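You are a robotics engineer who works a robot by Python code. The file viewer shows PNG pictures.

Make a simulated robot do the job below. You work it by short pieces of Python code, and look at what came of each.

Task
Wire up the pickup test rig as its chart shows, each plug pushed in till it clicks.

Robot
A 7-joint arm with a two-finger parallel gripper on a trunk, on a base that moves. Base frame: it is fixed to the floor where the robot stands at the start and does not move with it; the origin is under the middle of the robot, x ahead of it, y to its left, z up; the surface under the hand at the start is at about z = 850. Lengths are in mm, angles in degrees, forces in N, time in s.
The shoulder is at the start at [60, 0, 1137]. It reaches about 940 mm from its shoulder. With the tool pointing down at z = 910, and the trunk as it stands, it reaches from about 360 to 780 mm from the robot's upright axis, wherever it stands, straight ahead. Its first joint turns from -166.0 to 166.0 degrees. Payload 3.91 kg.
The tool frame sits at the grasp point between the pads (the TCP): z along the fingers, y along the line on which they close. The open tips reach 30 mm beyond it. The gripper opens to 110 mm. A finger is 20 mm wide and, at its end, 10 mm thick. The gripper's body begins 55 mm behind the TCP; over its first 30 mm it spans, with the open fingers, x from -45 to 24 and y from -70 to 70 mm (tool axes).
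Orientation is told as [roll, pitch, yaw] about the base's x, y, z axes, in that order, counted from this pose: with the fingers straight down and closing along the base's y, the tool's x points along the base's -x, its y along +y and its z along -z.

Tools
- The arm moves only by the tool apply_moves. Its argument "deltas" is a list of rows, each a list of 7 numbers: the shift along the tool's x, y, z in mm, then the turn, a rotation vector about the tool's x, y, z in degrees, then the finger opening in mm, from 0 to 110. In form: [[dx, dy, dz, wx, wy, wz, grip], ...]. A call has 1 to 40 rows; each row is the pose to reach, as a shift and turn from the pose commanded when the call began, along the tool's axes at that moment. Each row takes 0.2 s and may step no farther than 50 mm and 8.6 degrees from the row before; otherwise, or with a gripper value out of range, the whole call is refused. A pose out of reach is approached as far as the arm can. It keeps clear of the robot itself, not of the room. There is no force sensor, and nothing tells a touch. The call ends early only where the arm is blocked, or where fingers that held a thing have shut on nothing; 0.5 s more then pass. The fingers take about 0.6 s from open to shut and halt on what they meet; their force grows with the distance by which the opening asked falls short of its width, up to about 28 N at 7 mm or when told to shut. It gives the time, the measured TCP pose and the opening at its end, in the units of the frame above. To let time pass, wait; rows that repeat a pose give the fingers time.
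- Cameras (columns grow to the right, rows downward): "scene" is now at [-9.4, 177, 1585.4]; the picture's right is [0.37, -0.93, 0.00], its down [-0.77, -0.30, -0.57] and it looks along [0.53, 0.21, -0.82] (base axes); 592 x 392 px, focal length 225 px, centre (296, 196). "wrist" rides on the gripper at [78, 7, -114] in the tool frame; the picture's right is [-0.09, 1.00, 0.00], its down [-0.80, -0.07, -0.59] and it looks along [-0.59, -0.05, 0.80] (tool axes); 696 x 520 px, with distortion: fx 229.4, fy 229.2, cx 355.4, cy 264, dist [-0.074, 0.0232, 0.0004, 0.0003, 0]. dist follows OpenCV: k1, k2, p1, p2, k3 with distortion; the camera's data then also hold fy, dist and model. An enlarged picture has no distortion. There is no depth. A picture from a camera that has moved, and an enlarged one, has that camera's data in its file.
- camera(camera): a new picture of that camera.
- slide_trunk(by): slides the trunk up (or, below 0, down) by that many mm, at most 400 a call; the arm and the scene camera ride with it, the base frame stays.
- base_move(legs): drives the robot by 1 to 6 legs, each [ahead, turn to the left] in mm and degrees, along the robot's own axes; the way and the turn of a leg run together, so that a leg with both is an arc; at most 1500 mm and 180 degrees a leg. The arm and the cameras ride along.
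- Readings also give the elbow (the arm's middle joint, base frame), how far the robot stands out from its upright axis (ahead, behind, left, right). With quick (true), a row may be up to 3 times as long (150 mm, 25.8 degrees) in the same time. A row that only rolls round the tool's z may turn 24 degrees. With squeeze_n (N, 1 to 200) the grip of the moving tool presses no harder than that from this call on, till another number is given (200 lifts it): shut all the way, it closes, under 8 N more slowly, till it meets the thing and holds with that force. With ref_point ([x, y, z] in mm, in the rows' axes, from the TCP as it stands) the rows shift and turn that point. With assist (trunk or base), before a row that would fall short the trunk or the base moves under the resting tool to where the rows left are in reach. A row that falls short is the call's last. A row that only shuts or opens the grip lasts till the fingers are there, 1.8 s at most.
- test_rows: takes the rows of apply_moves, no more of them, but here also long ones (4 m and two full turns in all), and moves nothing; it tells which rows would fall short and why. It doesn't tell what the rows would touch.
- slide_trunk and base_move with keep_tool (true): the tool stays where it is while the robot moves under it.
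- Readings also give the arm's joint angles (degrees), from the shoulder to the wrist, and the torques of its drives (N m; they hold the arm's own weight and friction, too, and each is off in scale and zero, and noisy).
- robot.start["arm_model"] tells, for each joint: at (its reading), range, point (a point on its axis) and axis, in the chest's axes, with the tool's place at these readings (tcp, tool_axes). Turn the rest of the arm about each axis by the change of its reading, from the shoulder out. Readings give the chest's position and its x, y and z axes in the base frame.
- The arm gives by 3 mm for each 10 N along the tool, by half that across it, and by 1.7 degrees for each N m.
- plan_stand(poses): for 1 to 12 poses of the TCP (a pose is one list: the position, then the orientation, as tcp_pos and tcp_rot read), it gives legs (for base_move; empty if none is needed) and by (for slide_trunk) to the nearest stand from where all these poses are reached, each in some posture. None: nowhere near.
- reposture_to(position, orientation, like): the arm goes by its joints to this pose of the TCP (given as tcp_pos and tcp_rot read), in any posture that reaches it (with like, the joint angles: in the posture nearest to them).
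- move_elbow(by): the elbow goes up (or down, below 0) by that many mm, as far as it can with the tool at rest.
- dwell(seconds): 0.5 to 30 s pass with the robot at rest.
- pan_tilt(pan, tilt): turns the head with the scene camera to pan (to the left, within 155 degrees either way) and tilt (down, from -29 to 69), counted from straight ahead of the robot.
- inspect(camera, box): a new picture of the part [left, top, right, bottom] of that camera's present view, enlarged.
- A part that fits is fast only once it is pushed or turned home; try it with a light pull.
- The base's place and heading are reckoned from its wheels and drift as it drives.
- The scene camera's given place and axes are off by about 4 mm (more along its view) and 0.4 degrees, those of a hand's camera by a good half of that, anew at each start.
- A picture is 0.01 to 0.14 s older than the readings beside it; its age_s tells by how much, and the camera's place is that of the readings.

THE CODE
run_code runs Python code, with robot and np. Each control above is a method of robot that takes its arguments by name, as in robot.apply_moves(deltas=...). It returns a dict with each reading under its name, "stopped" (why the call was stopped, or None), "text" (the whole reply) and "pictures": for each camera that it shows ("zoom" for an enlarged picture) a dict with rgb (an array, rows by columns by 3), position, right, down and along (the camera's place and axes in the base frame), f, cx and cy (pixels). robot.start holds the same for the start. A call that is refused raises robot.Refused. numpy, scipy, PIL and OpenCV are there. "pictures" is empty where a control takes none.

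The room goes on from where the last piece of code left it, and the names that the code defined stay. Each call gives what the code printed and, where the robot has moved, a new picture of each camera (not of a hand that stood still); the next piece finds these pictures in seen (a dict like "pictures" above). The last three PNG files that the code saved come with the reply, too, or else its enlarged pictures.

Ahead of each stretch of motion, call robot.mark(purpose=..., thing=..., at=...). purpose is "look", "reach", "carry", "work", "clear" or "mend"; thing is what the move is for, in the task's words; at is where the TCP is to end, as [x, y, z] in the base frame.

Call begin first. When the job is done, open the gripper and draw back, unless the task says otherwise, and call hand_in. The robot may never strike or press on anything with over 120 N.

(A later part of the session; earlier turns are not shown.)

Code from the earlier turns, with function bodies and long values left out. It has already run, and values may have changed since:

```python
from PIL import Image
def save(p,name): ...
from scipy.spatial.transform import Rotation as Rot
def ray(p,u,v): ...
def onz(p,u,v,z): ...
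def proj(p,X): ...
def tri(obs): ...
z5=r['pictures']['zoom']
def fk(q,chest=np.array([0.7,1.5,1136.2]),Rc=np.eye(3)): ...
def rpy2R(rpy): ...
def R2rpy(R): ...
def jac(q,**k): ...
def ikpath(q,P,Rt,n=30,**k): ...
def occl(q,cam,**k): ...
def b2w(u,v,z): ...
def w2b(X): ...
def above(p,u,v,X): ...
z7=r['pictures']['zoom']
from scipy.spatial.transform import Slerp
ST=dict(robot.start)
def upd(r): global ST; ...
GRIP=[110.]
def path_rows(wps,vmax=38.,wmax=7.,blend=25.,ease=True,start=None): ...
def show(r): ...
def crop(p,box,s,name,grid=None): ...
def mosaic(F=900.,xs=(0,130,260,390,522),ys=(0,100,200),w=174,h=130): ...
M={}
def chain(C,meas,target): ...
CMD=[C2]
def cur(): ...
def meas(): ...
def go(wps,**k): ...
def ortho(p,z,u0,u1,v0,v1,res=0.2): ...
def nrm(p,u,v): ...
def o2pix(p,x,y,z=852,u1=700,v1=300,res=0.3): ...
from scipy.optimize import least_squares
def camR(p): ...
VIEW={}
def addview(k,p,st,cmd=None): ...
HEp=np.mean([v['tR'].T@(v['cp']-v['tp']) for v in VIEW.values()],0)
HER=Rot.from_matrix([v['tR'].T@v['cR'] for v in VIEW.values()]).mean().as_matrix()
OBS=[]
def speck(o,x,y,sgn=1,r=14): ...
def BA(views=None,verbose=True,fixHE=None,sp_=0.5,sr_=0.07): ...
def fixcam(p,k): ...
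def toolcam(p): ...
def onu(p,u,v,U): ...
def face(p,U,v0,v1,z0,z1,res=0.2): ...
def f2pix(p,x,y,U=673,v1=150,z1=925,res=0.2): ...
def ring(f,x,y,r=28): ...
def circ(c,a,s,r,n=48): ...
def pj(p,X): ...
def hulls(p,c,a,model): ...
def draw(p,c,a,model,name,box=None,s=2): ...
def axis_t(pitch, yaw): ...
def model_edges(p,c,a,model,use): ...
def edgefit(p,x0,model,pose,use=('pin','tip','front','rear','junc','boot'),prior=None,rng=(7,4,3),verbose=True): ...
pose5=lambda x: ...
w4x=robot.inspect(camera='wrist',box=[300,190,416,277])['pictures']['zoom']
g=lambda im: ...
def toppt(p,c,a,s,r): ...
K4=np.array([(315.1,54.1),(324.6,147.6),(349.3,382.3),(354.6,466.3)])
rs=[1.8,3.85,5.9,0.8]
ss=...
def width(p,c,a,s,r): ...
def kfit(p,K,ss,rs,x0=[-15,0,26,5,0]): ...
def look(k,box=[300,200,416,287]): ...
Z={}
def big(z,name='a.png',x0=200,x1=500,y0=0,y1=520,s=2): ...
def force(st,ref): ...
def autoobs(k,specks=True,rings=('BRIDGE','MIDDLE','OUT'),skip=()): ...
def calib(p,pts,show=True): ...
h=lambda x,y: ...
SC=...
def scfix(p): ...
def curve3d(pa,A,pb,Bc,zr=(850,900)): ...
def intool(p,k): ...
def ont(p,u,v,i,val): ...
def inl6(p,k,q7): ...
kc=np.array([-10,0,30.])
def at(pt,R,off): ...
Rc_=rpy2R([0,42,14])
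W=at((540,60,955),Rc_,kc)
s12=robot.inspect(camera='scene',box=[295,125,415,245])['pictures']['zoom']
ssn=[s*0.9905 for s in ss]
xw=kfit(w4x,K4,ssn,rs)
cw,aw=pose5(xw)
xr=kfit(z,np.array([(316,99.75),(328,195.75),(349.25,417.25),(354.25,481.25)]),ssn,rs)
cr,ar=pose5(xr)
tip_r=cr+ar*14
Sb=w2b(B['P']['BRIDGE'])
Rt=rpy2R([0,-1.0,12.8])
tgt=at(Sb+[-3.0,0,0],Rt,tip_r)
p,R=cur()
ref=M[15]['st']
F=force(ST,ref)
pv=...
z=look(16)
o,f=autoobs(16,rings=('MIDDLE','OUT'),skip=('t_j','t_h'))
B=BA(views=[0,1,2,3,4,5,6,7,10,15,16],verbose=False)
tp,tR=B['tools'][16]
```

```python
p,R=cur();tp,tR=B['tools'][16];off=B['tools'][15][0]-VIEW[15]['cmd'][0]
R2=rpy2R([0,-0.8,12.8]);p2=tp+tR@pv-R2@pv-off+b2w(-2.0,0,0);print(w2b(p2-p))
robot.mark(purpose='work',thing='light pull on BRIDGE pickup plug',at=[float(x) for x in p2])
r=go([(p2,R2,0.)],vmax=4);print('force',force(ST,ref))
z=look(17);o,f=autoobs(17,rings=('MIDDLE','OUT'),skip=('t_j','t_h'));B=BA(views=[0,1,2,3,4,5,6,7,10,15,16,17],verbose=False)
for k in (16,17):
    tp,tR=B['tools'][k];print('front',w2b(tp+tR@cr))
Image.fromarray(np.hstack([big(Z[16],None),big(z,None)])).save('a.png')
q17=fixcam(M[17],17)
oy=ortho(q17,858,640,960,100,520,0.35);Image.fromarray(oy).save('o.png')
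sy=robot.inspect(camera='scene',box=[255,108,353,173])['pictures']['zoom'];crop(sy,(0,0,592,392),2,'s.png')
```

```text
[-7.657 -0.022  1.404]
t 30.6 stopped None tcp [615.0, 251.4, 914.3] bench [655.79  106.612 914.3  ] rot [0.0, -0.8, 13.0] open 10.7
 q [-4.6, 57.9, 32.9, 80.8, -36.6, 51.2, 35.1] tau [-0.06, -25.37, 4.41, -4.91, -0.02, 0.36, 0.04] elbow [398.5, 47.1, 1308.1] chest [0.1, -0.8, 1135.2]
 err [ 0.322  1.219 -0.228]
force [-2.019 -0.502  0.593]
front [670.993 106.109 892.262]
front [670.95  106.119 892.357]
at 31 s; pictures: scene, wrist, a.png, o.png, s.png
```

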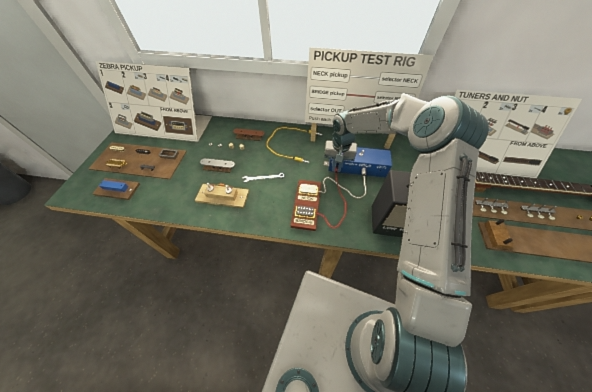

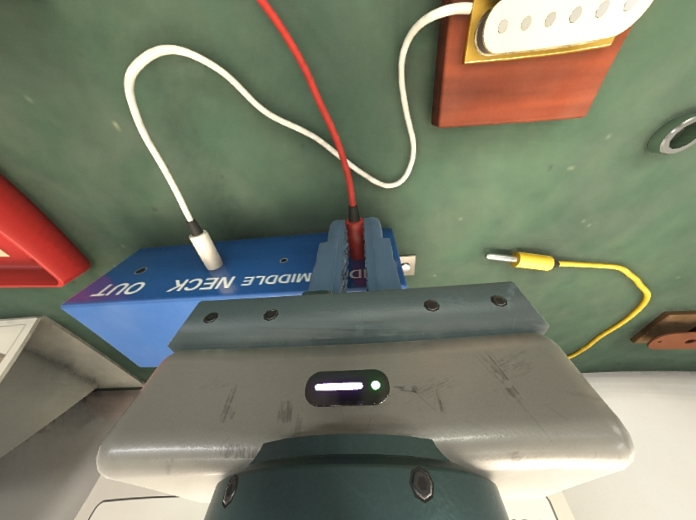

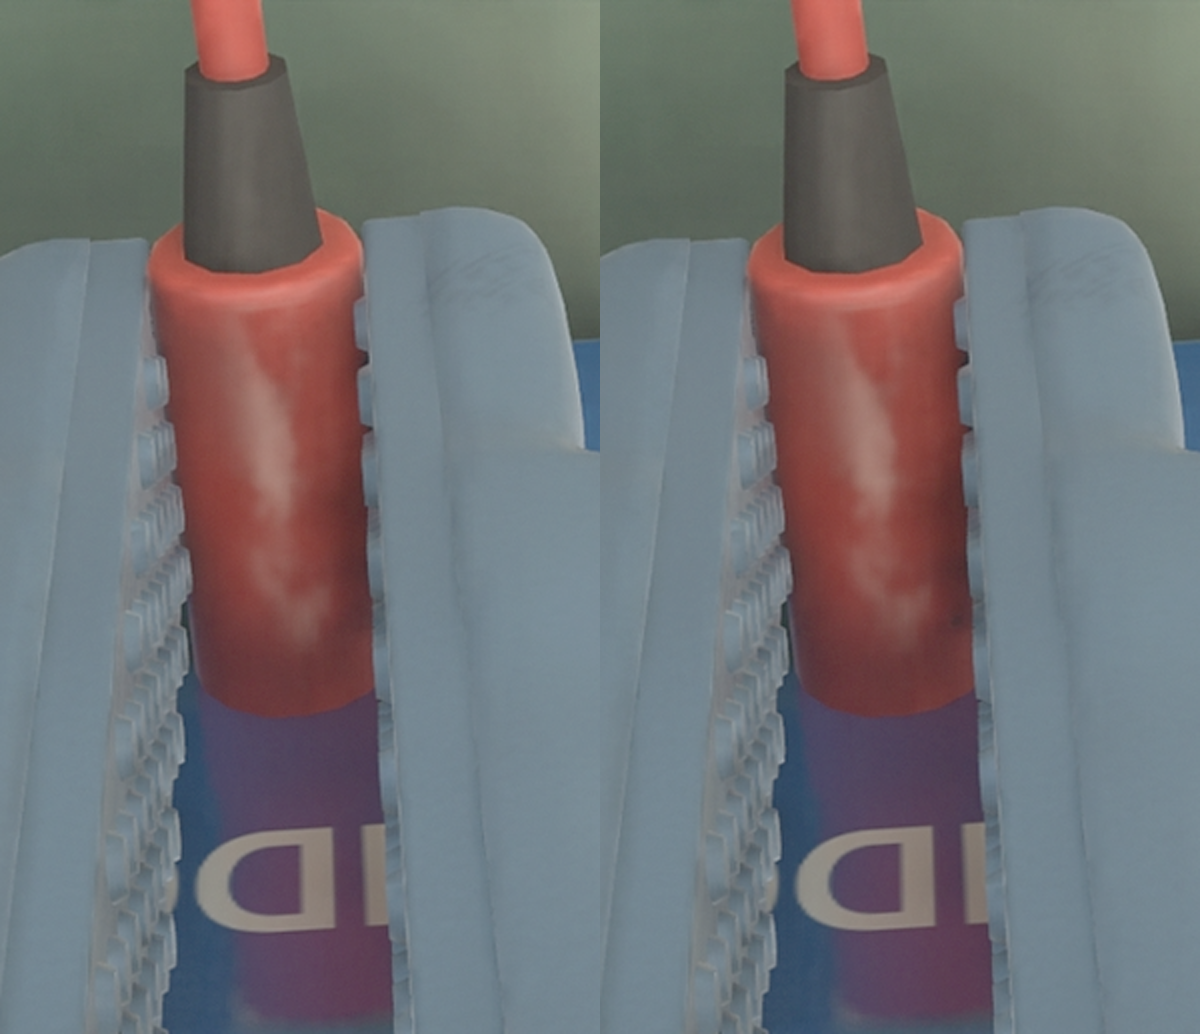

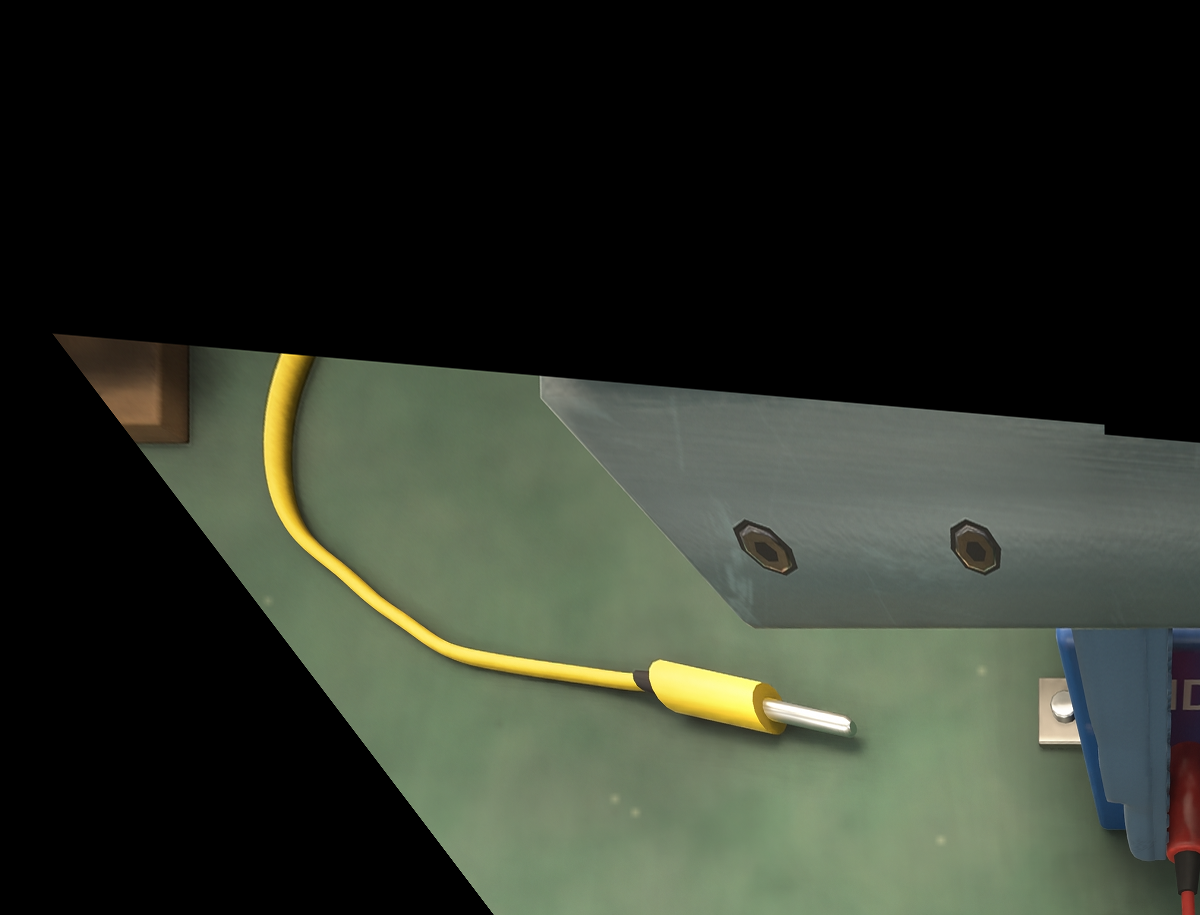

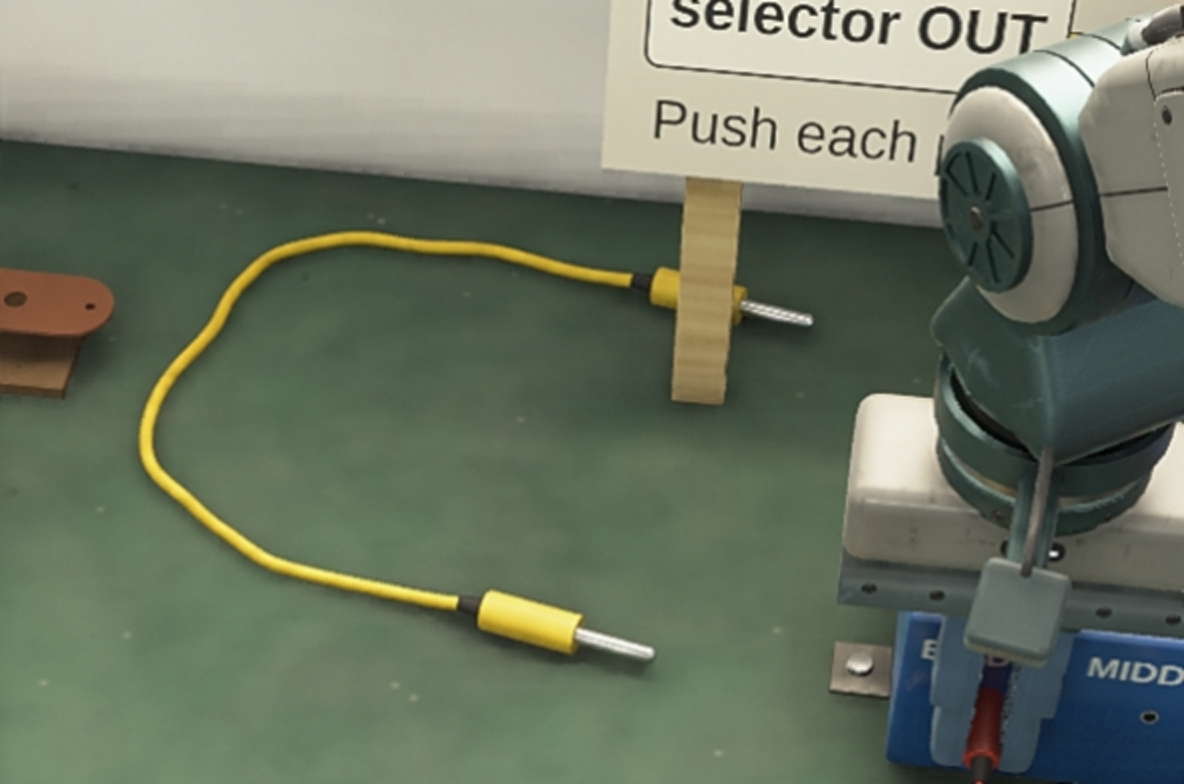

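```python
P=B['P']
syc,SC2=calib(sy,[(P['MIDDLE'],h(1149.5,716.5)),(P['t_e'],h(718,752))]) if False else (scfix(sy),SC)
print(pj(syc,P['MIDDLE'])*2,pj(syc,P['t_e'])*2)
pts=[(458,603),(400,594),(330,579),(275,566),(240,543),(195,508),(158,477),(145,440),(155,400),(180,362),(212,330),(232,292),(268,258),(310,243),(360,238),(420,246),(490,250),(560,268),(600,277),(632,280)]
X=np.array([w2b(onz(syc,*h(*p_),854.5)) for p_ in pts]);print(X[[0,7,14,-1]],np.linalg.norm(np.diff(X,axis=0),axis=1).sum())
for n,xy in dict(neartip=(655,654),nearfront=(577,635),nearrear=(483,609),fartip=(813,321),farrear=(653,286)).items(): print(n,w2b(onz(syc,*h(*xy),859)))
print('foot',w2b(onz(syc,*h(672,401),851)),w2b(onz(syc,*h(724,404),851)))
oyp=lambda x,y:proj(q17,b2w(960-y*.35,520-x*.35,858))
for n,xy in dict(tip=(855,729),front=(768,708.5),boot=(640,681)).items(): print(n,w2b(onz(q17,*oyp(*xy),859)))
yz=robot.inspect(camera='wrist',box=[470,220,586,307])['pictures']['zoom']
z5c=scfix(z5)
for n,xy in dict(LOW=(150,235),HIGH=(259.5,250),knob=(380,288)).items(): print(n,onu(z5c,*xy,409.5),onu(z5c,*xy,395))
print(w2b(onz(z5c,53,250,851)),w2b(onz(z5c,413,298,851)))
```

```text
[1148.633  716.406] [717.627 751.932]
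[[724.375 295.373 854.5  ]
 [791.502 427.65  854.5  ]
 [920.046 366.736 854.5  ]
 [910.453 253.706 854.5  ]] 427.4076580842334
neartip [705.663 220.847 859.   ]
nearfront [710.755 249.728 859.   ]
nearrear [718.485 285.186 859.   ]
fartip [891.141 179.51  859.   ]
farrear [902.662 244.489 859.   ]
foot [846.319 230.112 851.   ] [847.568 209.872 851.   ]
tip [704.091 220.11  859.   ]
front [711.224 250.38  859.   ]
boot [720.792 294.914 859.   ]
LOW [409.5   -80.108 882.8  ] [395.    -70.159 909.866]
HIGH [ 409.5   -135.592  882.101] [ 395.    -123.493  909.194]
knob [ 409.5   -206.527  857.676] [ 395.    -191.679  885.716]
[409.793 -39.361 851.   ] [ 409.649 -226.361  851.   ]
at 31 s; pictures: 333_zoom.png
```

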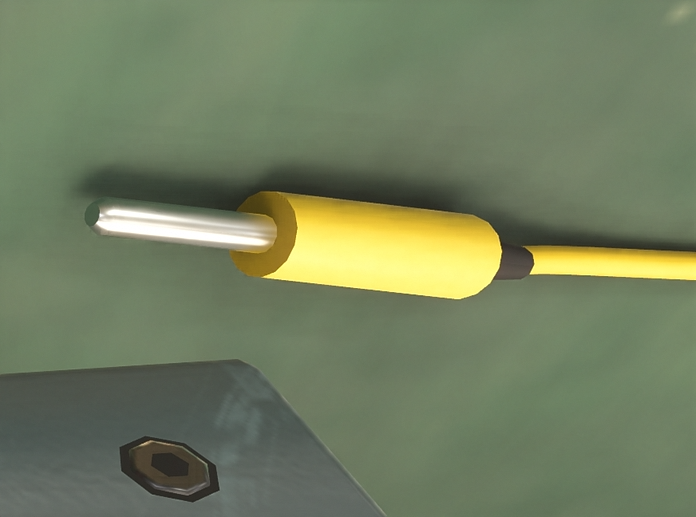

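```python
BIG=dict(pin=[(0,3.17),(28,3.17),(30,1.9)],barrel=[(-36,7.1),(-35,7.9),(0,7.9)],boot=[(-46,3.1),(-36,5.1)])
def poseW(x):
    a,b=np.radians(x[3:5]);return b2w(*x[:3]),b2w(np.cos(a)*np.cos(b),np.cos(a)*np.sin(b),np.sin(a))
qy=fixcam(yz,17)
xy_=edgefit(qy,[711.2,250.4,859,0,-102.5],BIG,poseW,use=('pin','barrel','front'),prior=lambda x:np.array([(x[2]-859)/0.3,x[3]/0.3]))
draw(qy,*poseW(xy_),BIG,'x.png',(50,140,600,340),2)
cW,aW=poseW(xy_);yawY=np.degrees(np.arctan2(aW[1],aW[0]));print(yawY)
Ry=rpy2R([0,8,yawY])
corner=cW-aW*9.3;corner[2]=851.9
Gy=corner-Ry@kc;print(Gy,w2b(Gy))
print(ikpath(ST['joint angles'],Gy+[0,0,30],Ry))
p,R=cur()
wps=[(p+b2w(-5,0,28),R,22.),(Gy+[0,0,55],Ry,30.),(Gy+[0,0,24],Ry,30.)]
GRIP[0]=22.;rows=path_rows(wps+[(Gy,Ry,30.)],vmax=30,wmax=8);GRIP[0]=0.
print(len(rows),robot.test_rows(deltas=rows)['text'])
```

```text
fit [ 710.127  249.14   858.881   -0.082 -102.579] sd [0.257 0.276 0.306 0.313 0.211]
   pin [-0.8 -1.  -0.8 -0.4 -0.4 -0.3 -0.3 -0.4  2.4  2.4  2.7 -1.3  0.3  1.9]
   barrel [-0.3 -0.1 -0.1 -0.1 -0.1  0.1  0.1  0.1  0.2  0.4 -2.5 -1.1 -1.1  0.5  1.5 -0.3  0.8 -0.6  0.6  1.8]
   front [-1.2 -1.  -0.7 -0.9 -0.1  2.5  0.5  0.9  0.9]
-89.57866231866122
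[635.772 417.526 883.   ] [713.4   263.807 883.   ]
[-27.439  68.694  16.321  49.816  -9.94   58.298 127.453]
18 every row is in reach
at 31 s; pictures: scene, wrist, x.png
```

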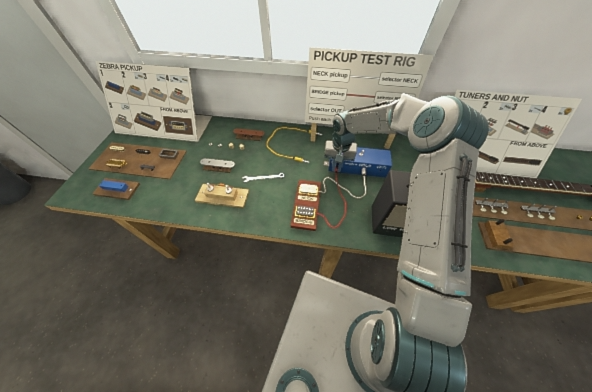

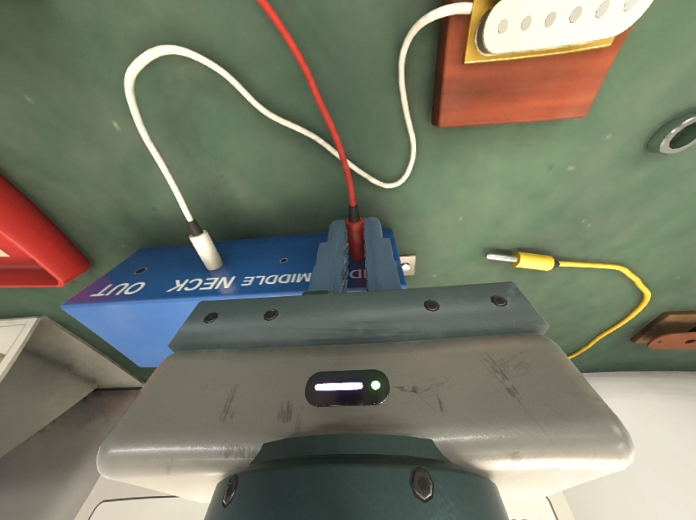

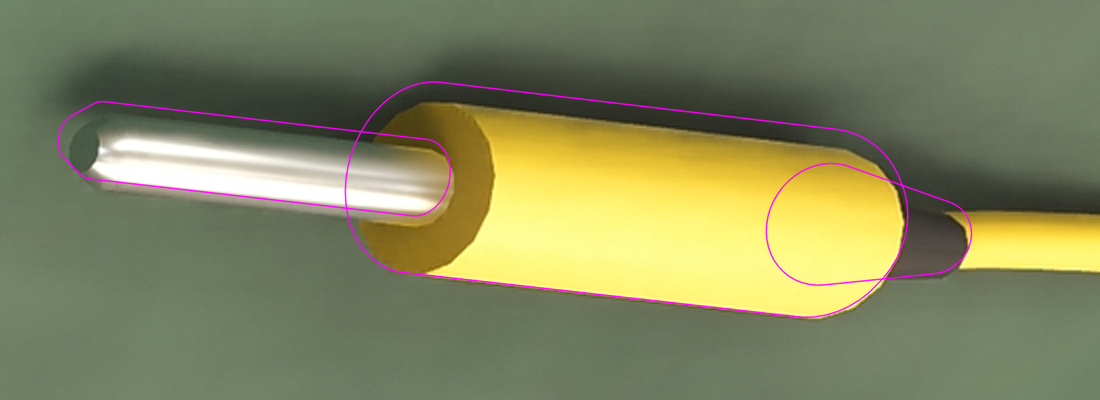

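```python
BIG=dict(pin=[(0,3.17),(28,3.17),(30,1.8)],barrel=[(-36,6.2),(-35,7),(0,7)],boot=[(-46,2.9),(-36,4.5)])
xy_=edgefit(qy,[711.5,250.8,858.5,0,-102.5],BIG,poseW,use=('pin','barrel','front'),prior=lambda x:np.array([(x[2]-858.5)/0.3,x[3]/0.3]))
cW,aW=poseW(xy_);yawY=np.degrees(np.arctan2(aW[1],aW[0]));Ry=rpy2R([0,8,yawY])
corner=cW-aW*9.3;corner[2]=851.7;Gy=corner-Ry@kc
p,R=cur()
robot.mark(purpose='clear',thing='BRIDGE pickup plug',at=[float(x) for x in p+b2w(-5,0,28)])
r=upd(robot.apply_moves(deltas=[[0,0,0,0,0,0,22]]));GRIP[0]=22.
robot.mark(purpose='reach',thing='yellow lead, near plug',at=[float(x) for x in Gy])
Rm=Slerp([0,1],Rot.from_matrix([R,Ry]))(0.45).as_matrix()
r=go([(p+b2w(-6,0,30),R,22.),(b2w(662,185,962),Rm,26.),(Gy+[0,0,45],Ry,30.),(Gy+[0,0,22],Ry,30.)],vmax=30,wmax=8)
z=look(18,[300,190,416,277])
draw(z,cW,aW,BIG,'a.png',(150,0,550,517),2)
o18=ortho(M[18],851,540,860,100,520,0.35);Image.fromarray(o18).save('o.png')
o17=ortho(q17,851,540,860,100,520,0.35);Image.fromarray(o17).save('o17.png')
```

```text
fit [ 709.031  247.565  861.637   -0.163 -102.422] sd [0.316 0.348 0.389 0.356 0.216]
   pin [-1.4 -1.6 -1.4 -1.2 -2.4 -2.  -1.6  0.6  0.2  0.4  0.2  0.   0.2  0.4]
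   barrel [ 0.4  0.2  0.4 -0.2 -0.  -0.  -0.   0.   0.   0.2 -0.1 -0.1  0.2 -0.  -0.2 -0.2 -0.  -0.2 -0.2 -0.2]
   front [-0.2 -0.2  0.2 -0.2  0.   0.1  0.1 -0.2  0.2]
t 34.9 stopped None tcp [634.8, 416.5, 905.9] bench [712.222 263.026 905.9  ] rot [0.0, 8.1, -89.5] open 30.9
 q [-28.0, 69.0, 14.5, 50.2, -8.0, 57.2, 126.3] tau [-0.37, -29.32, 2.25, -7.84, 0.0, -0.1, -0.03] elbow [378.0, 179.2, 1235.8] chest [-0.4, -0.7, 1135.5]
 err [-0.217  0.756  1.1  ]
at 35 s; pictures: scene, wrist, a.png, o.png, o17.png
```

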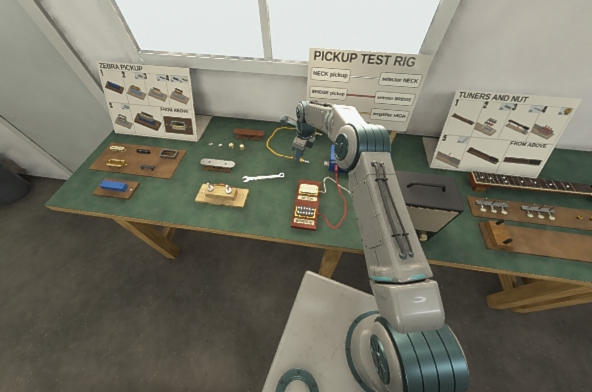

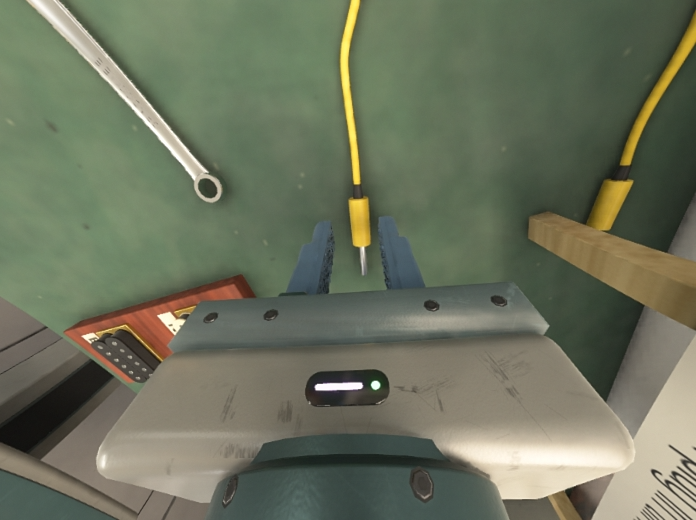

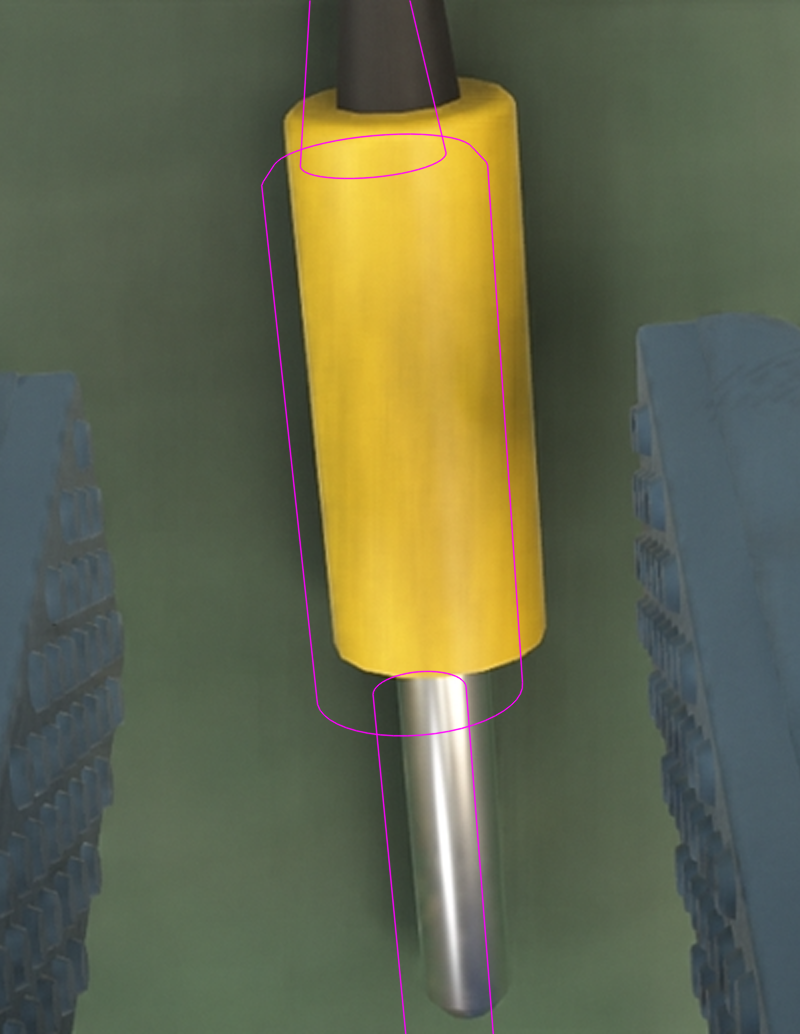

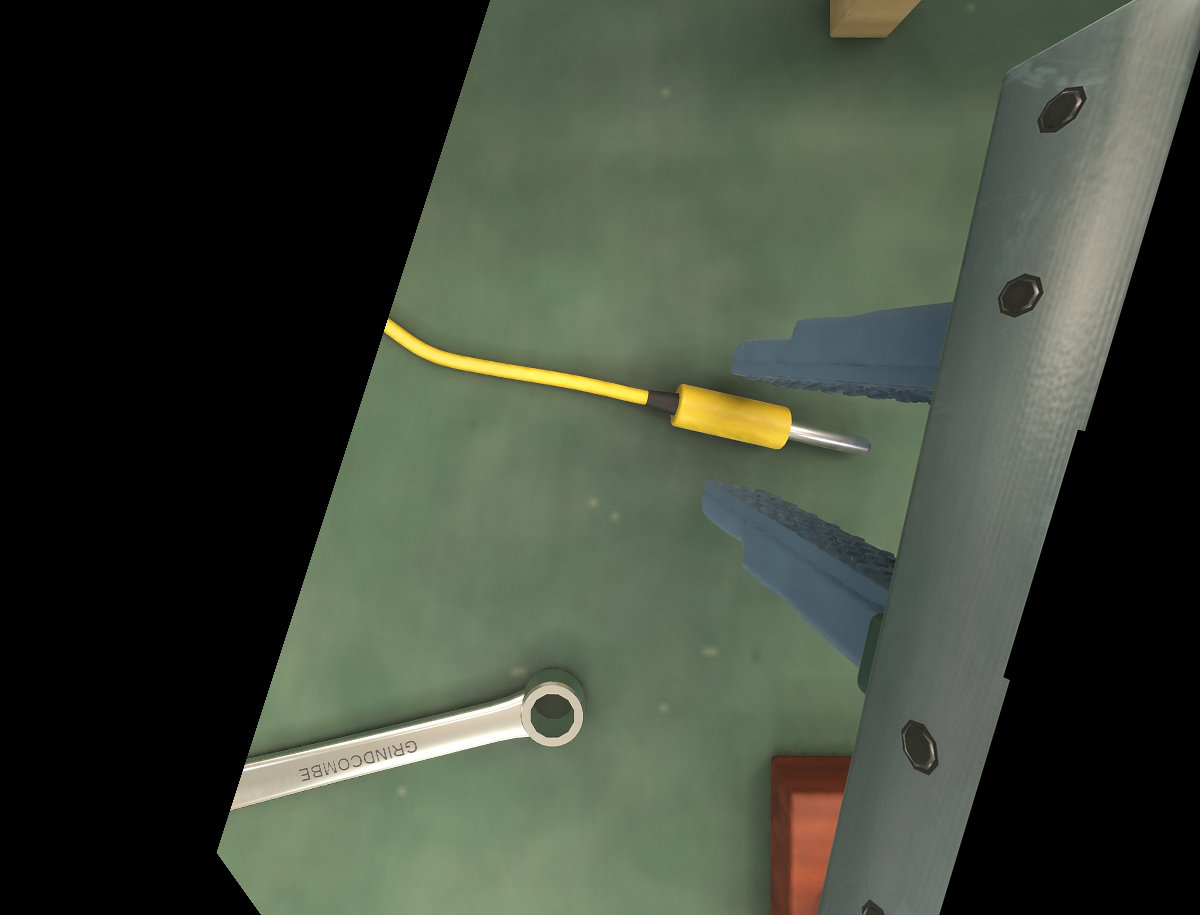

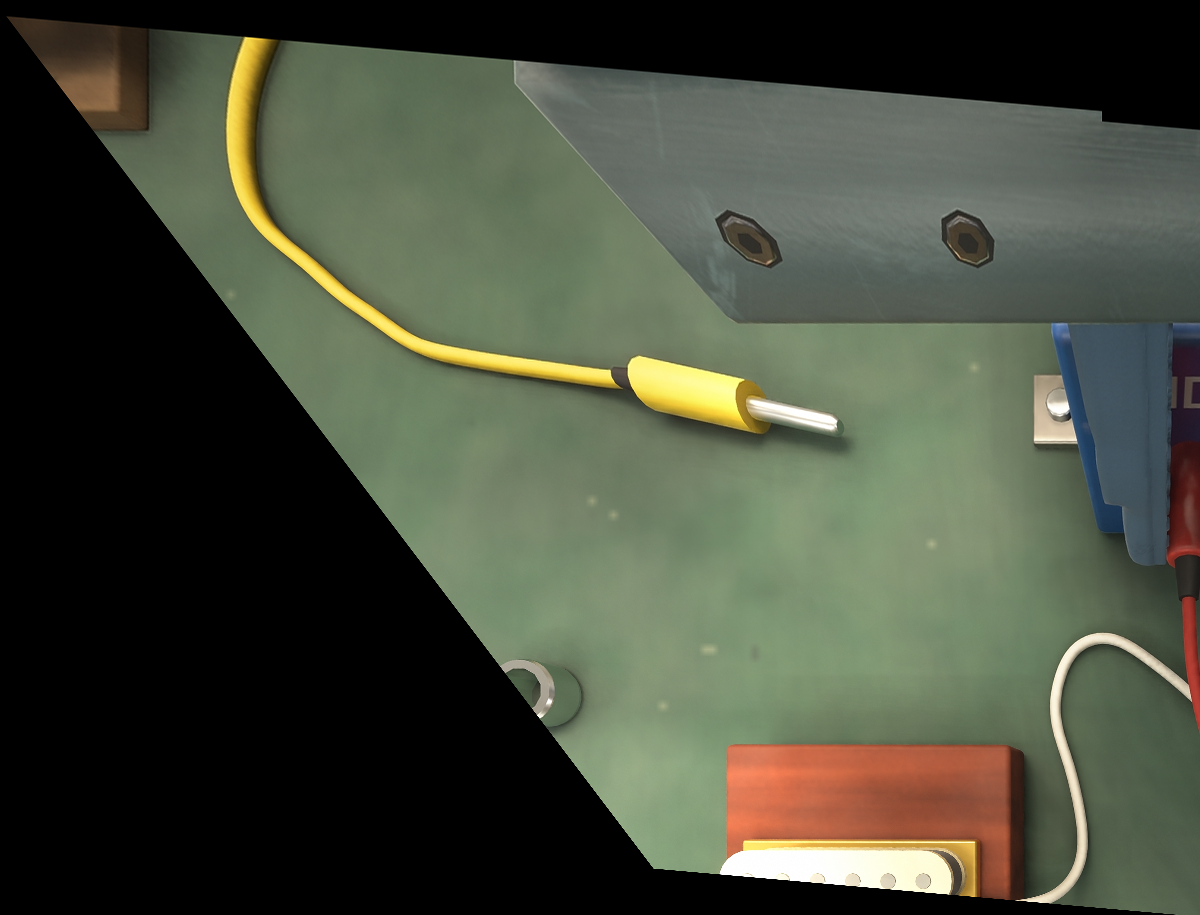

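```python
def addspecks(k,p,o,d,z=851,u1=860,v1=520,res=0.35):
    for n,xy in d.items():
        x,y=speck(o,*xy,r=9);OBS[:]=[q for q in OBS if (q[0],q[1])!=(k,n)];OBS.append((k,n,*nrm(p,*o2pix(p,x,y,z,u1,v1,res)),0.0007))
addspecks(17,q17,o17,dict(t_l=(592,500),t_m=(613,515),t_n=(974,367)))
addspecks(18,M[18],o18,dict(t_l=(593,502),t_m=(615,517),t_a=(710,652),t_f=(664,708),t_o=(666,92),t_p=(402,792)))
KEEP=[0,1,2,3,4,5,6,7,10,15,16,17,18]
B=BA(views=KEEP)
qa,qb=fixcam(yz,17),fixcam(Z[18],18)
# landmarks: view 17 centres of the tip face and front face; view 18 outline
def sil(p,c,a,s,r,sg):
    o=p['position'];up=(o-c)-a*((o-c)@a);D=np.linalg.norm(up);up/=D;sd=np.cross(a,up);ct=r/D;n=ct*up+sg*np.sqrt(1-ct*ct)*sd
    return pj(p,c+a*(s-5)+n*r),pj(p,c+a*(s+5)+n*r)
def ld(l,uv):
    d=l[1]-l[0];d/=np.linalg.norm(d);e=np.array(uv)-l[0];return d[0]*e[1]-d[1]*e[0]
def sd2(p,c,a,r,uv): return min((ld(sil(p,c,a,0,r,sg),uv) for sg in(-1,1)),key=abs)
ha=lambda x,y:(50+x/2-.25,140+y/2-.25);hb=lambda x,y:(150+x/2-.25,y/2-.25)
def res(x):
    c,a=poseW(x);rb,Lp,Lb=x[5:8];r=[]
    r+=list(pj(qa,c+a*Lp)-ha(84,147))
    for uv in [(470,105),(840,149),(430,275),(800,317)]: r.append(sd2(qa,c,a,rb,ha(*uv)))
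    r.append(toppt(qa,c,a,0,rb)[0]-ha(494,185)[0])
    for uv in [(287,140),(333,630),(517,120),(545,610)]: r.append(sd2(qb,c,a,rb,hb(*uv)))
    r.append(toppt(qb,c,a,0,rb)[1]-hb(445,677)[1]);r+=list(toppt(qb,c,a,Lp,1.8)-hb(468,1018));r.append(toppt(qb,c,a,-Lb,3.85)[1]-hb(400,112)[1])
    return np.array(r)
s=least_squares(res,[711,250,859,0,-102.5,7,30,36]);print(s.x,s.fun)
xy_=s.x
fz=robot.inspect(camera='wrist',box=[500,130,696,330])['pictures']['zoom']
```

```text
HE [-1.287  0.429  1.063  0.011  0.088 -0.008] bench 851.2834523324581 +- 0.6608899039948869 pad 1.0546594527896125 rms 0.3427592157962427
 view 0 [-0.006  0.146 -0.151 -0.001  0.025  0.065] tool [ 228.899  343.364 1238.629] vs cmd [-0.401  0.064 -0.171]
 view 1 [ 1.002  0.235  0.329  0.048 -0.05  -0.024] tool [496.01  138.337 999.078] vs cmd [-0.425  1.051 -0.455]
 view 2 [ 0.021  0.494  0.271 -0.021  0.005 -0.036] tool [552.356 170.714 916.535] vs cmd [-0.712  0.297  0.533]
 view 3 [-0.718 -0.015 -0.024 -0.028  0.035  0.042] tool [554.462 170.5   882.709] vs cmd [-0.384  0.128  0.409]
 view 4 [ 0.016  0.549  0.28   0.006 -0.034 -0.047] tool [604.371 137.114 935.277] vs cmd [-0.413  0.568  0.277]
 view 5 [-0.205 -0.577 -0.601  0.067  0.051 -0.059] tool [628.886 141.347 919.282] vs cmd [-1.089  0.521  0.289]
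 view 6 [ 0.266  0.39   0.399 -0.038 -0.018  0.043] tool [640.144 143.819 920.199] vs cmd [-3.471 -0.156  0.306]
 view 7 [ 0.32  -0.394  0.132 -0.077  0.081 -0.014] tool [644.66  144.82  920.107] vs cmd [-5.48  -0.666  0.623]
 view 10 [ 0.061 -0.485 -0.016  0.182 -0.106 -0.028] tool [644.804 144.981 919.542] vs cmd [ 1.407  0.992 -0.027]
 view 15 [ 0.369 -0.479  0.023  0.008  0.012  0.086] tool [598.208 247.352 913.334] vs cmd [-1.24   0.255  0.029]
 view 16 [-0.307 -0.129 -0.51  -0.028 -0.015 -0.02 ] tool [615.299 250.88  914.484] vs cmd [-6.835 -1.045  1.361]
 view 17 [-0.313 -0.112 -0.454 -0.058  0.02  -0.014] tool [615.294 250.88  914.58 ] vs cmd [0.616 0.699 0.052]
 view 18 [-0.352  0.347  0.208  0.005  0.014  0.015] tool [633.664 414.962 904.751] vs cmd [-1.353 -0.782 -0.049]
[ 711.323  249.804  858.59    -0.233 -102.728    7.146   29.584   35.914] [ 0.454 -0.432 -0.574 -0.039 -0.166  0.316  0.077 -0.06   0.54   0.045 -0.286  0.065  0.701  0.345  0.   ]
at 35 s; pictures: 355_zoom.png
```

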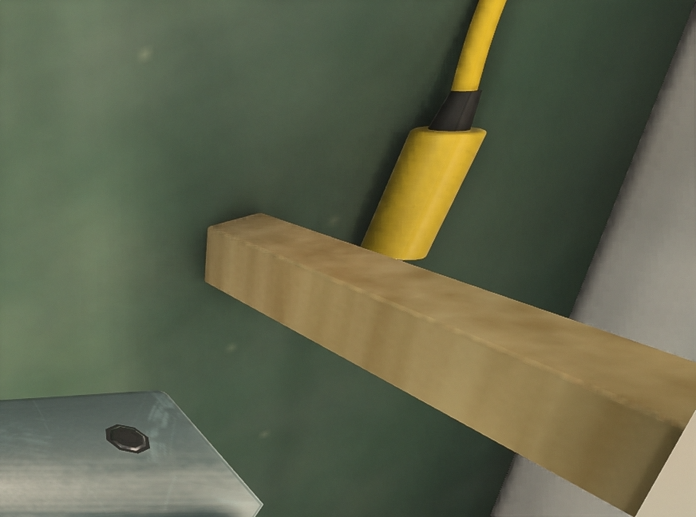

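```python
cW,aW=poseW(xy_);aW[2]=0;yawY=np.degrees(np.arctan2(aW[1],aW[0]));Ry=rpy2R([0,8,yawY])
off=B['tools'][18][0]-VIEW[18]['cmd'][0]
corner=cW-aW*9.5;corner[2]=852.2;Gy=corner-Ry@kc-off*np.array([0.7,0.7,0])-[0,0,0.3]
robot.mark(purpose='reach',thing='yellow lead, near plug',at=[float(x) for x in Gy])
r=go([(Gy,Ry,24.)],vmax=12)
r=upd(robot.apply_moves(deltas=[[0,0,0,0,0,0,0]]));GRIP[0]=0.;show(r)
z=look(19,[290,195,426,297])
big(z)
q18=fixcam(fz,18);print(w2b(onz(q18,208,227,851.3)),w2b(onz(q18,261,213,851.3)),w2b(onz(q18,466,91,858.6)),w2b(onz(q18,449,129,858.6)))
```

```text
t 36.0 stopped None tcp [637.1, 419.4, 882.6] bench [715.116 265.334 882.6  ] rot [-0.1, 8.1, -89.4] open 24.9
 q [-28.6, 72.1, 14.2, 47.5, -7.9, 56.9, 126.1] tau [-0.31, -30.53, 2.01, -7.66, 0.06, -0.16, -0.02] elbow [383.0, 185.2, 1218.9] chest [-0.3, -0.6, 1135.5]
 err [-0.673  0.211 -0.4  ]
t 36.6 stopped None tcp [637.1, 419.5, 882.7] bench [715.138 265.432 882.7  ] rot [0.0, 8.1, -89.9] open 13.1
 q [-28.7, 72.0, 14.1, 47.5, -7.8, 56.8, 126.5] tau [-0.23, -30.0, 2.31, -7.2, 0.09, -0.15, 0.0] elbow [381.6, 184.3, 1221.4] chest [-0.4, -0.8, 1135.5]
[846.172 229.705 851.3  ] [861.664 229.578 851.3  ] [905.645 252.837 858.6  ] [903.655 243.305 858.6  ]
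at 37 s; pictures: scene, wrist, a.png
```

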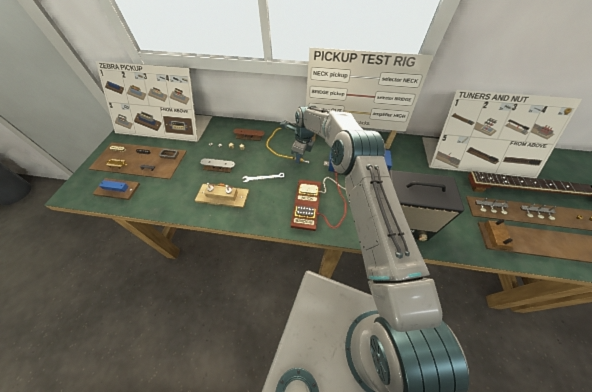

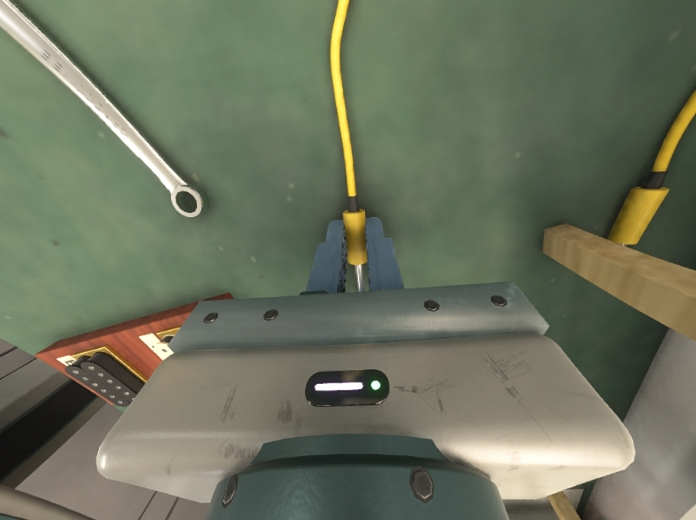

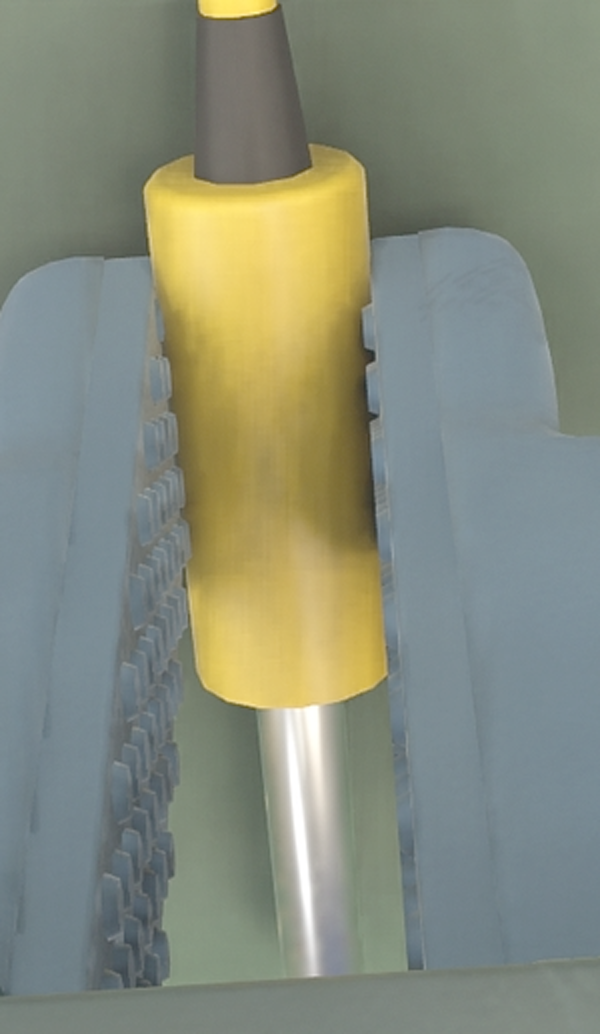

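```python
o19=ortho(M[19],851,540,860,100,520,0.35)
d={}
for n in ('t_l','t_m','t_a','t_f'):
    b=w2b(B['P'][n]);d[n]=(int((520-b[1])/.35),int((860-b[0])/.35))
d['t_o']=(666,92);d['t_p']=(402,792)
addspecks(19,M[19],o19,d);KEEP.append(19);B=BA(views=KEEP,verbose=False)
print(B['tools'][19][0]-VIEW[19]['cmd'][0])
hk=lambda x,y:(200+x/2-.25,y/2-.25)
K19=np.array([hk(239,17),hk(255,184),hk(300,707)])
q19=fixcam(Z[19],19);tp,tR=B['tools'][19]
def res(x):
    c,a=poseW([x[0],x[1],B['zb']+7.3,-0.1,x[2]]);r=[sd2(q19,c,a,7.15,hk(*uv)) for uv in [(145,200),(367,180),(197,665)]]
    r+=[sd2(q19,c,a,3.1,hk(*uv)) for uv in [(282,950),(362,940)]]
    r+=[toppt(q19,c,a,0,7.15)[1]-K19[2][1],toppt(q19,c,a,-35.9,3.85)[1]-K19[1][1]];return np.array(r)
s=least_squares(res,[711,250,-102.7]);print(s.x,s.fun)
c,a=poseW([s.x[0],s.x[1],B['zb']+7.3,-0.1,s.x[2]]);cy_,ay_=tR.T@(c-tp),tR.T@a;print(cy_,ay_)
p,R=cur()
robot.mark(purpose='carry',thing='yellow lead to selector OUT, drawing its far plug out',at=[float(x) for x in b2w(450,268,1030)])
r=go([(p+[0,0,12],R,0.)],vmax=6,ease=False) if False else None
rows=path_rows([(p+[0,0,40],R,0.),(b2w(640,268,1000),rpy2R([0,8,-78]),0.),(b2w(450,268,1030),rpy2R([0,8,-50]),0.)],vmax=24,blend=35)
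first=np.array(rows[0]);rows=[list(first*0.3)]+rows
r=upd(robot.apply_moves(deltas=[[float(x) for x in w] for w in rows]));CMD[0]=(b2w(450,268,1030),rpy2R([0,8,-50]));show(r)
z=robot.inspect(camera='wrist',box=[290,195,426,297])['pictures']['zoom']
Image.fromarray(np.hstack([big(Z[19],None),big(z,None)])).save('a.png')
sy2=robot.inspect(camera='scene',box=[220,105,380,211])['pictures']['zoom'];crop(sy2,(0,0,592,392),2,'s.png')
```

```text
[-1.123 -0.712 -0.593]
[ 711.019  249.873 -103.229] [ 0.441 -0.521  0.197 -0.047 -0.065  0.176 -0.143]
[-18.268  -0.025  21.635] [-0.99  -0.005 -0.138]
t 40.8 stopped None tcp [378.1, 360.4, 1029.6] bench [ 449.482  266.109 1029.6  ] rot [-0.2, 7.9, -50.1] open 13.1
 q [-21.8, 30.4, 30.1, 108.6, -10.0, 44.0, 105.6] tau [0.22, -18.36, 3.36, -6.57, 0.03, 0.07, 0.01] elbow [257.2, 99.6, 1448.4] chest [-1.4, 0.3, 1136.3]
at 41 s; pictures: scene, wrist, a.png, s.png
```

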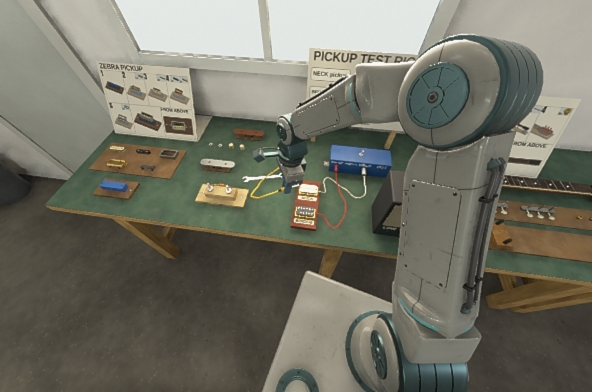

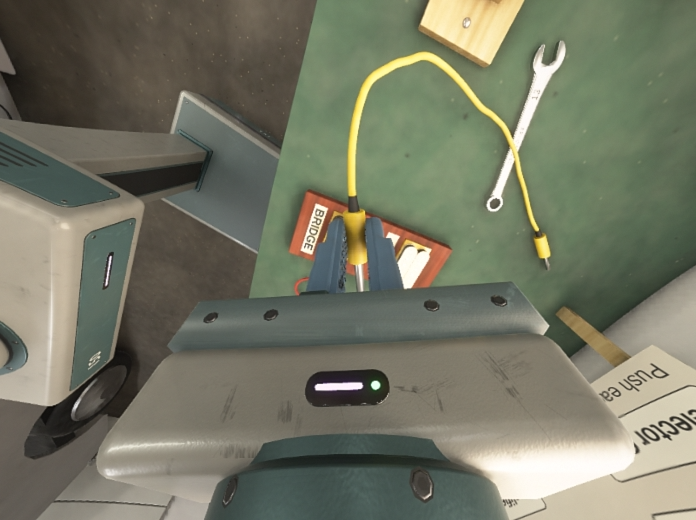

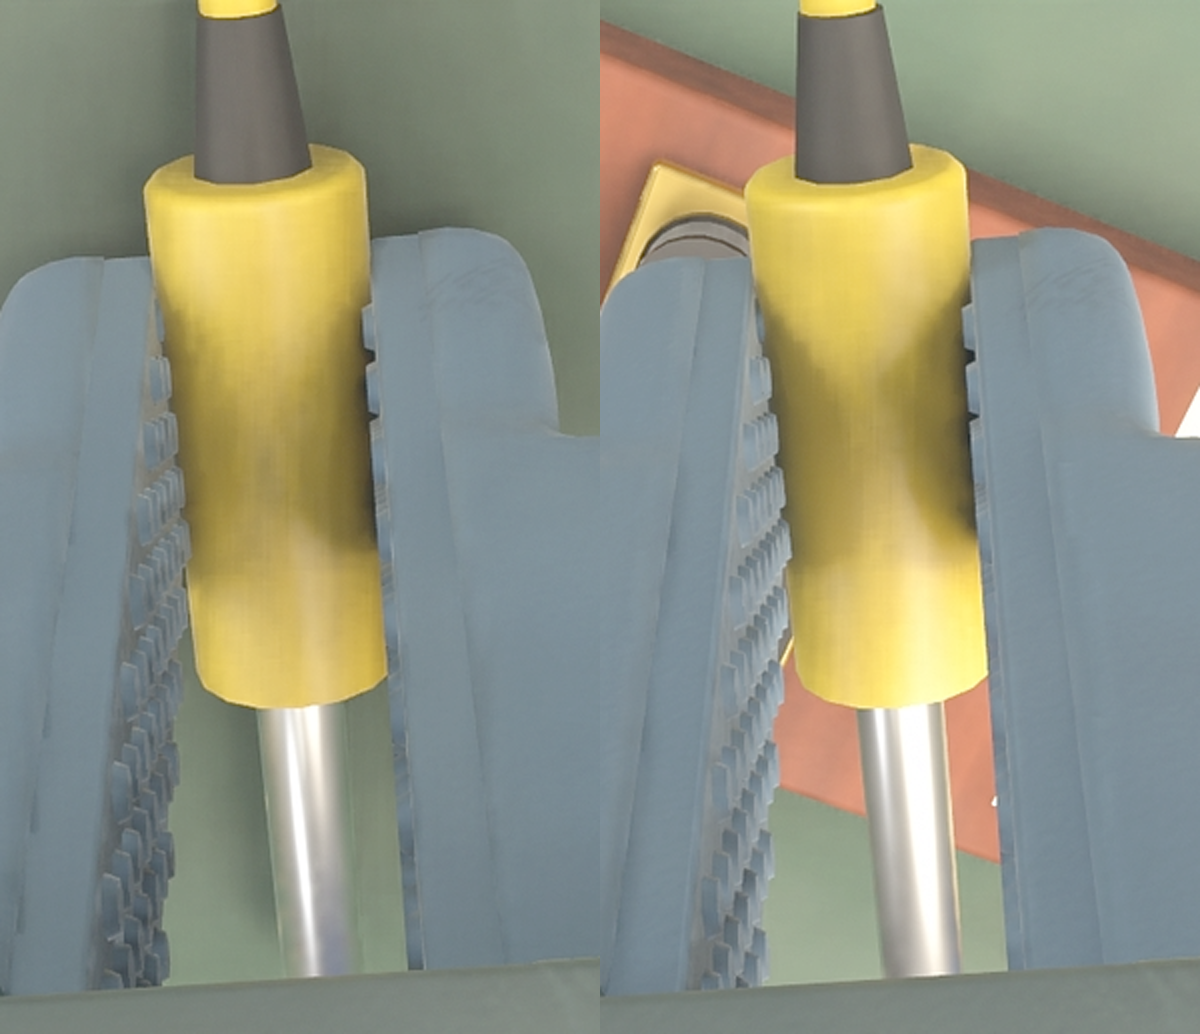

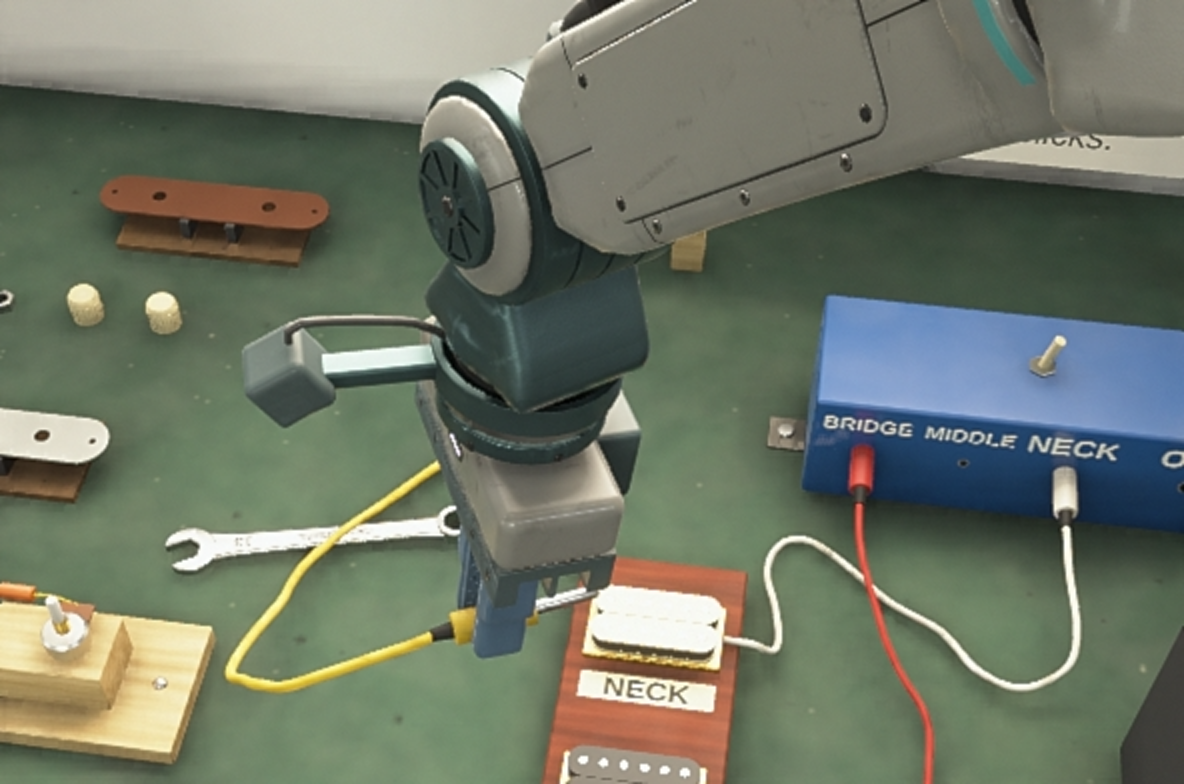

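```python
def hefix(p):
    tR0=camR(p)@HER.T;tp0=p['position']-tR0@HEp
    q=dict(p);Rc=tR0@B['he'][1];q.update(position=tp0+tR0@B['he'][0],right=Rc[:,0],down=Rc[:,1],along=Rc[:,2]);return q
w=hefix(seen['wrist']);print('far boot',w2b(onz(w,539,231,858.6)),'tip',w2b(onz(w,548.5,270,858.6)))
print('spanner',w2b(onz(w,494,205,858)),w2b(onz(w,548,62,855)),'start',w2b(onz(scfix(z7),283,274,855)))
Rt=rpy2R([0,8,13.2]);tip_y=cy_+ay_*29.7
So=w2b(B['P']['OUT']);print(So)
tgtO=at(So+[-3.5,0,0],Rt,tip_y);print(w2b(tgtO))
robot.mark(purpose='carry',thing='yellow lead plug to selector OUT',at=[float(x) for x in tgtO])
r=go([(b2w(590,70,1020),rpy2R([0,8,0]),0.)],vmax=26)
sy2=robot.inspect(camera='scene',box=[240,115,400,221])['pictures']['zoom'];crop(sy2,(0,0,592,392),2,'s.png')
```

```text
far boot [698.392 320.281 858.6  ] tip [758.11  277.448 858.6  ]
spanner [617.071 324.512 858.   ] [577.963 467.477 855.   ] start [577.16  462.816 855.   ]
[671.534 -69.001 890.772]
[623.255 -68.998 914.774]
t 43.7 stopped None tcp [559.1, 200.3, 1020.1] bench [ 589.828   69.396 1020.1  ] rot [-0.2, 7.7, 0.1] open 13.1
 q [4.1, 44.0, 37.8, 90.1, -24.9, 62.4, 40.2] tau [-0.44, -23.07, 4.64, -6.0, 0.09, 0.16, 0.03] elbow [345.1, 2.3, 1391.5] chest [0.3, 1.0, 1135.1]
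 err [-0.032 -0.627  0.1  ]
at 44 s; pictures: scene, wrist, s.png
```

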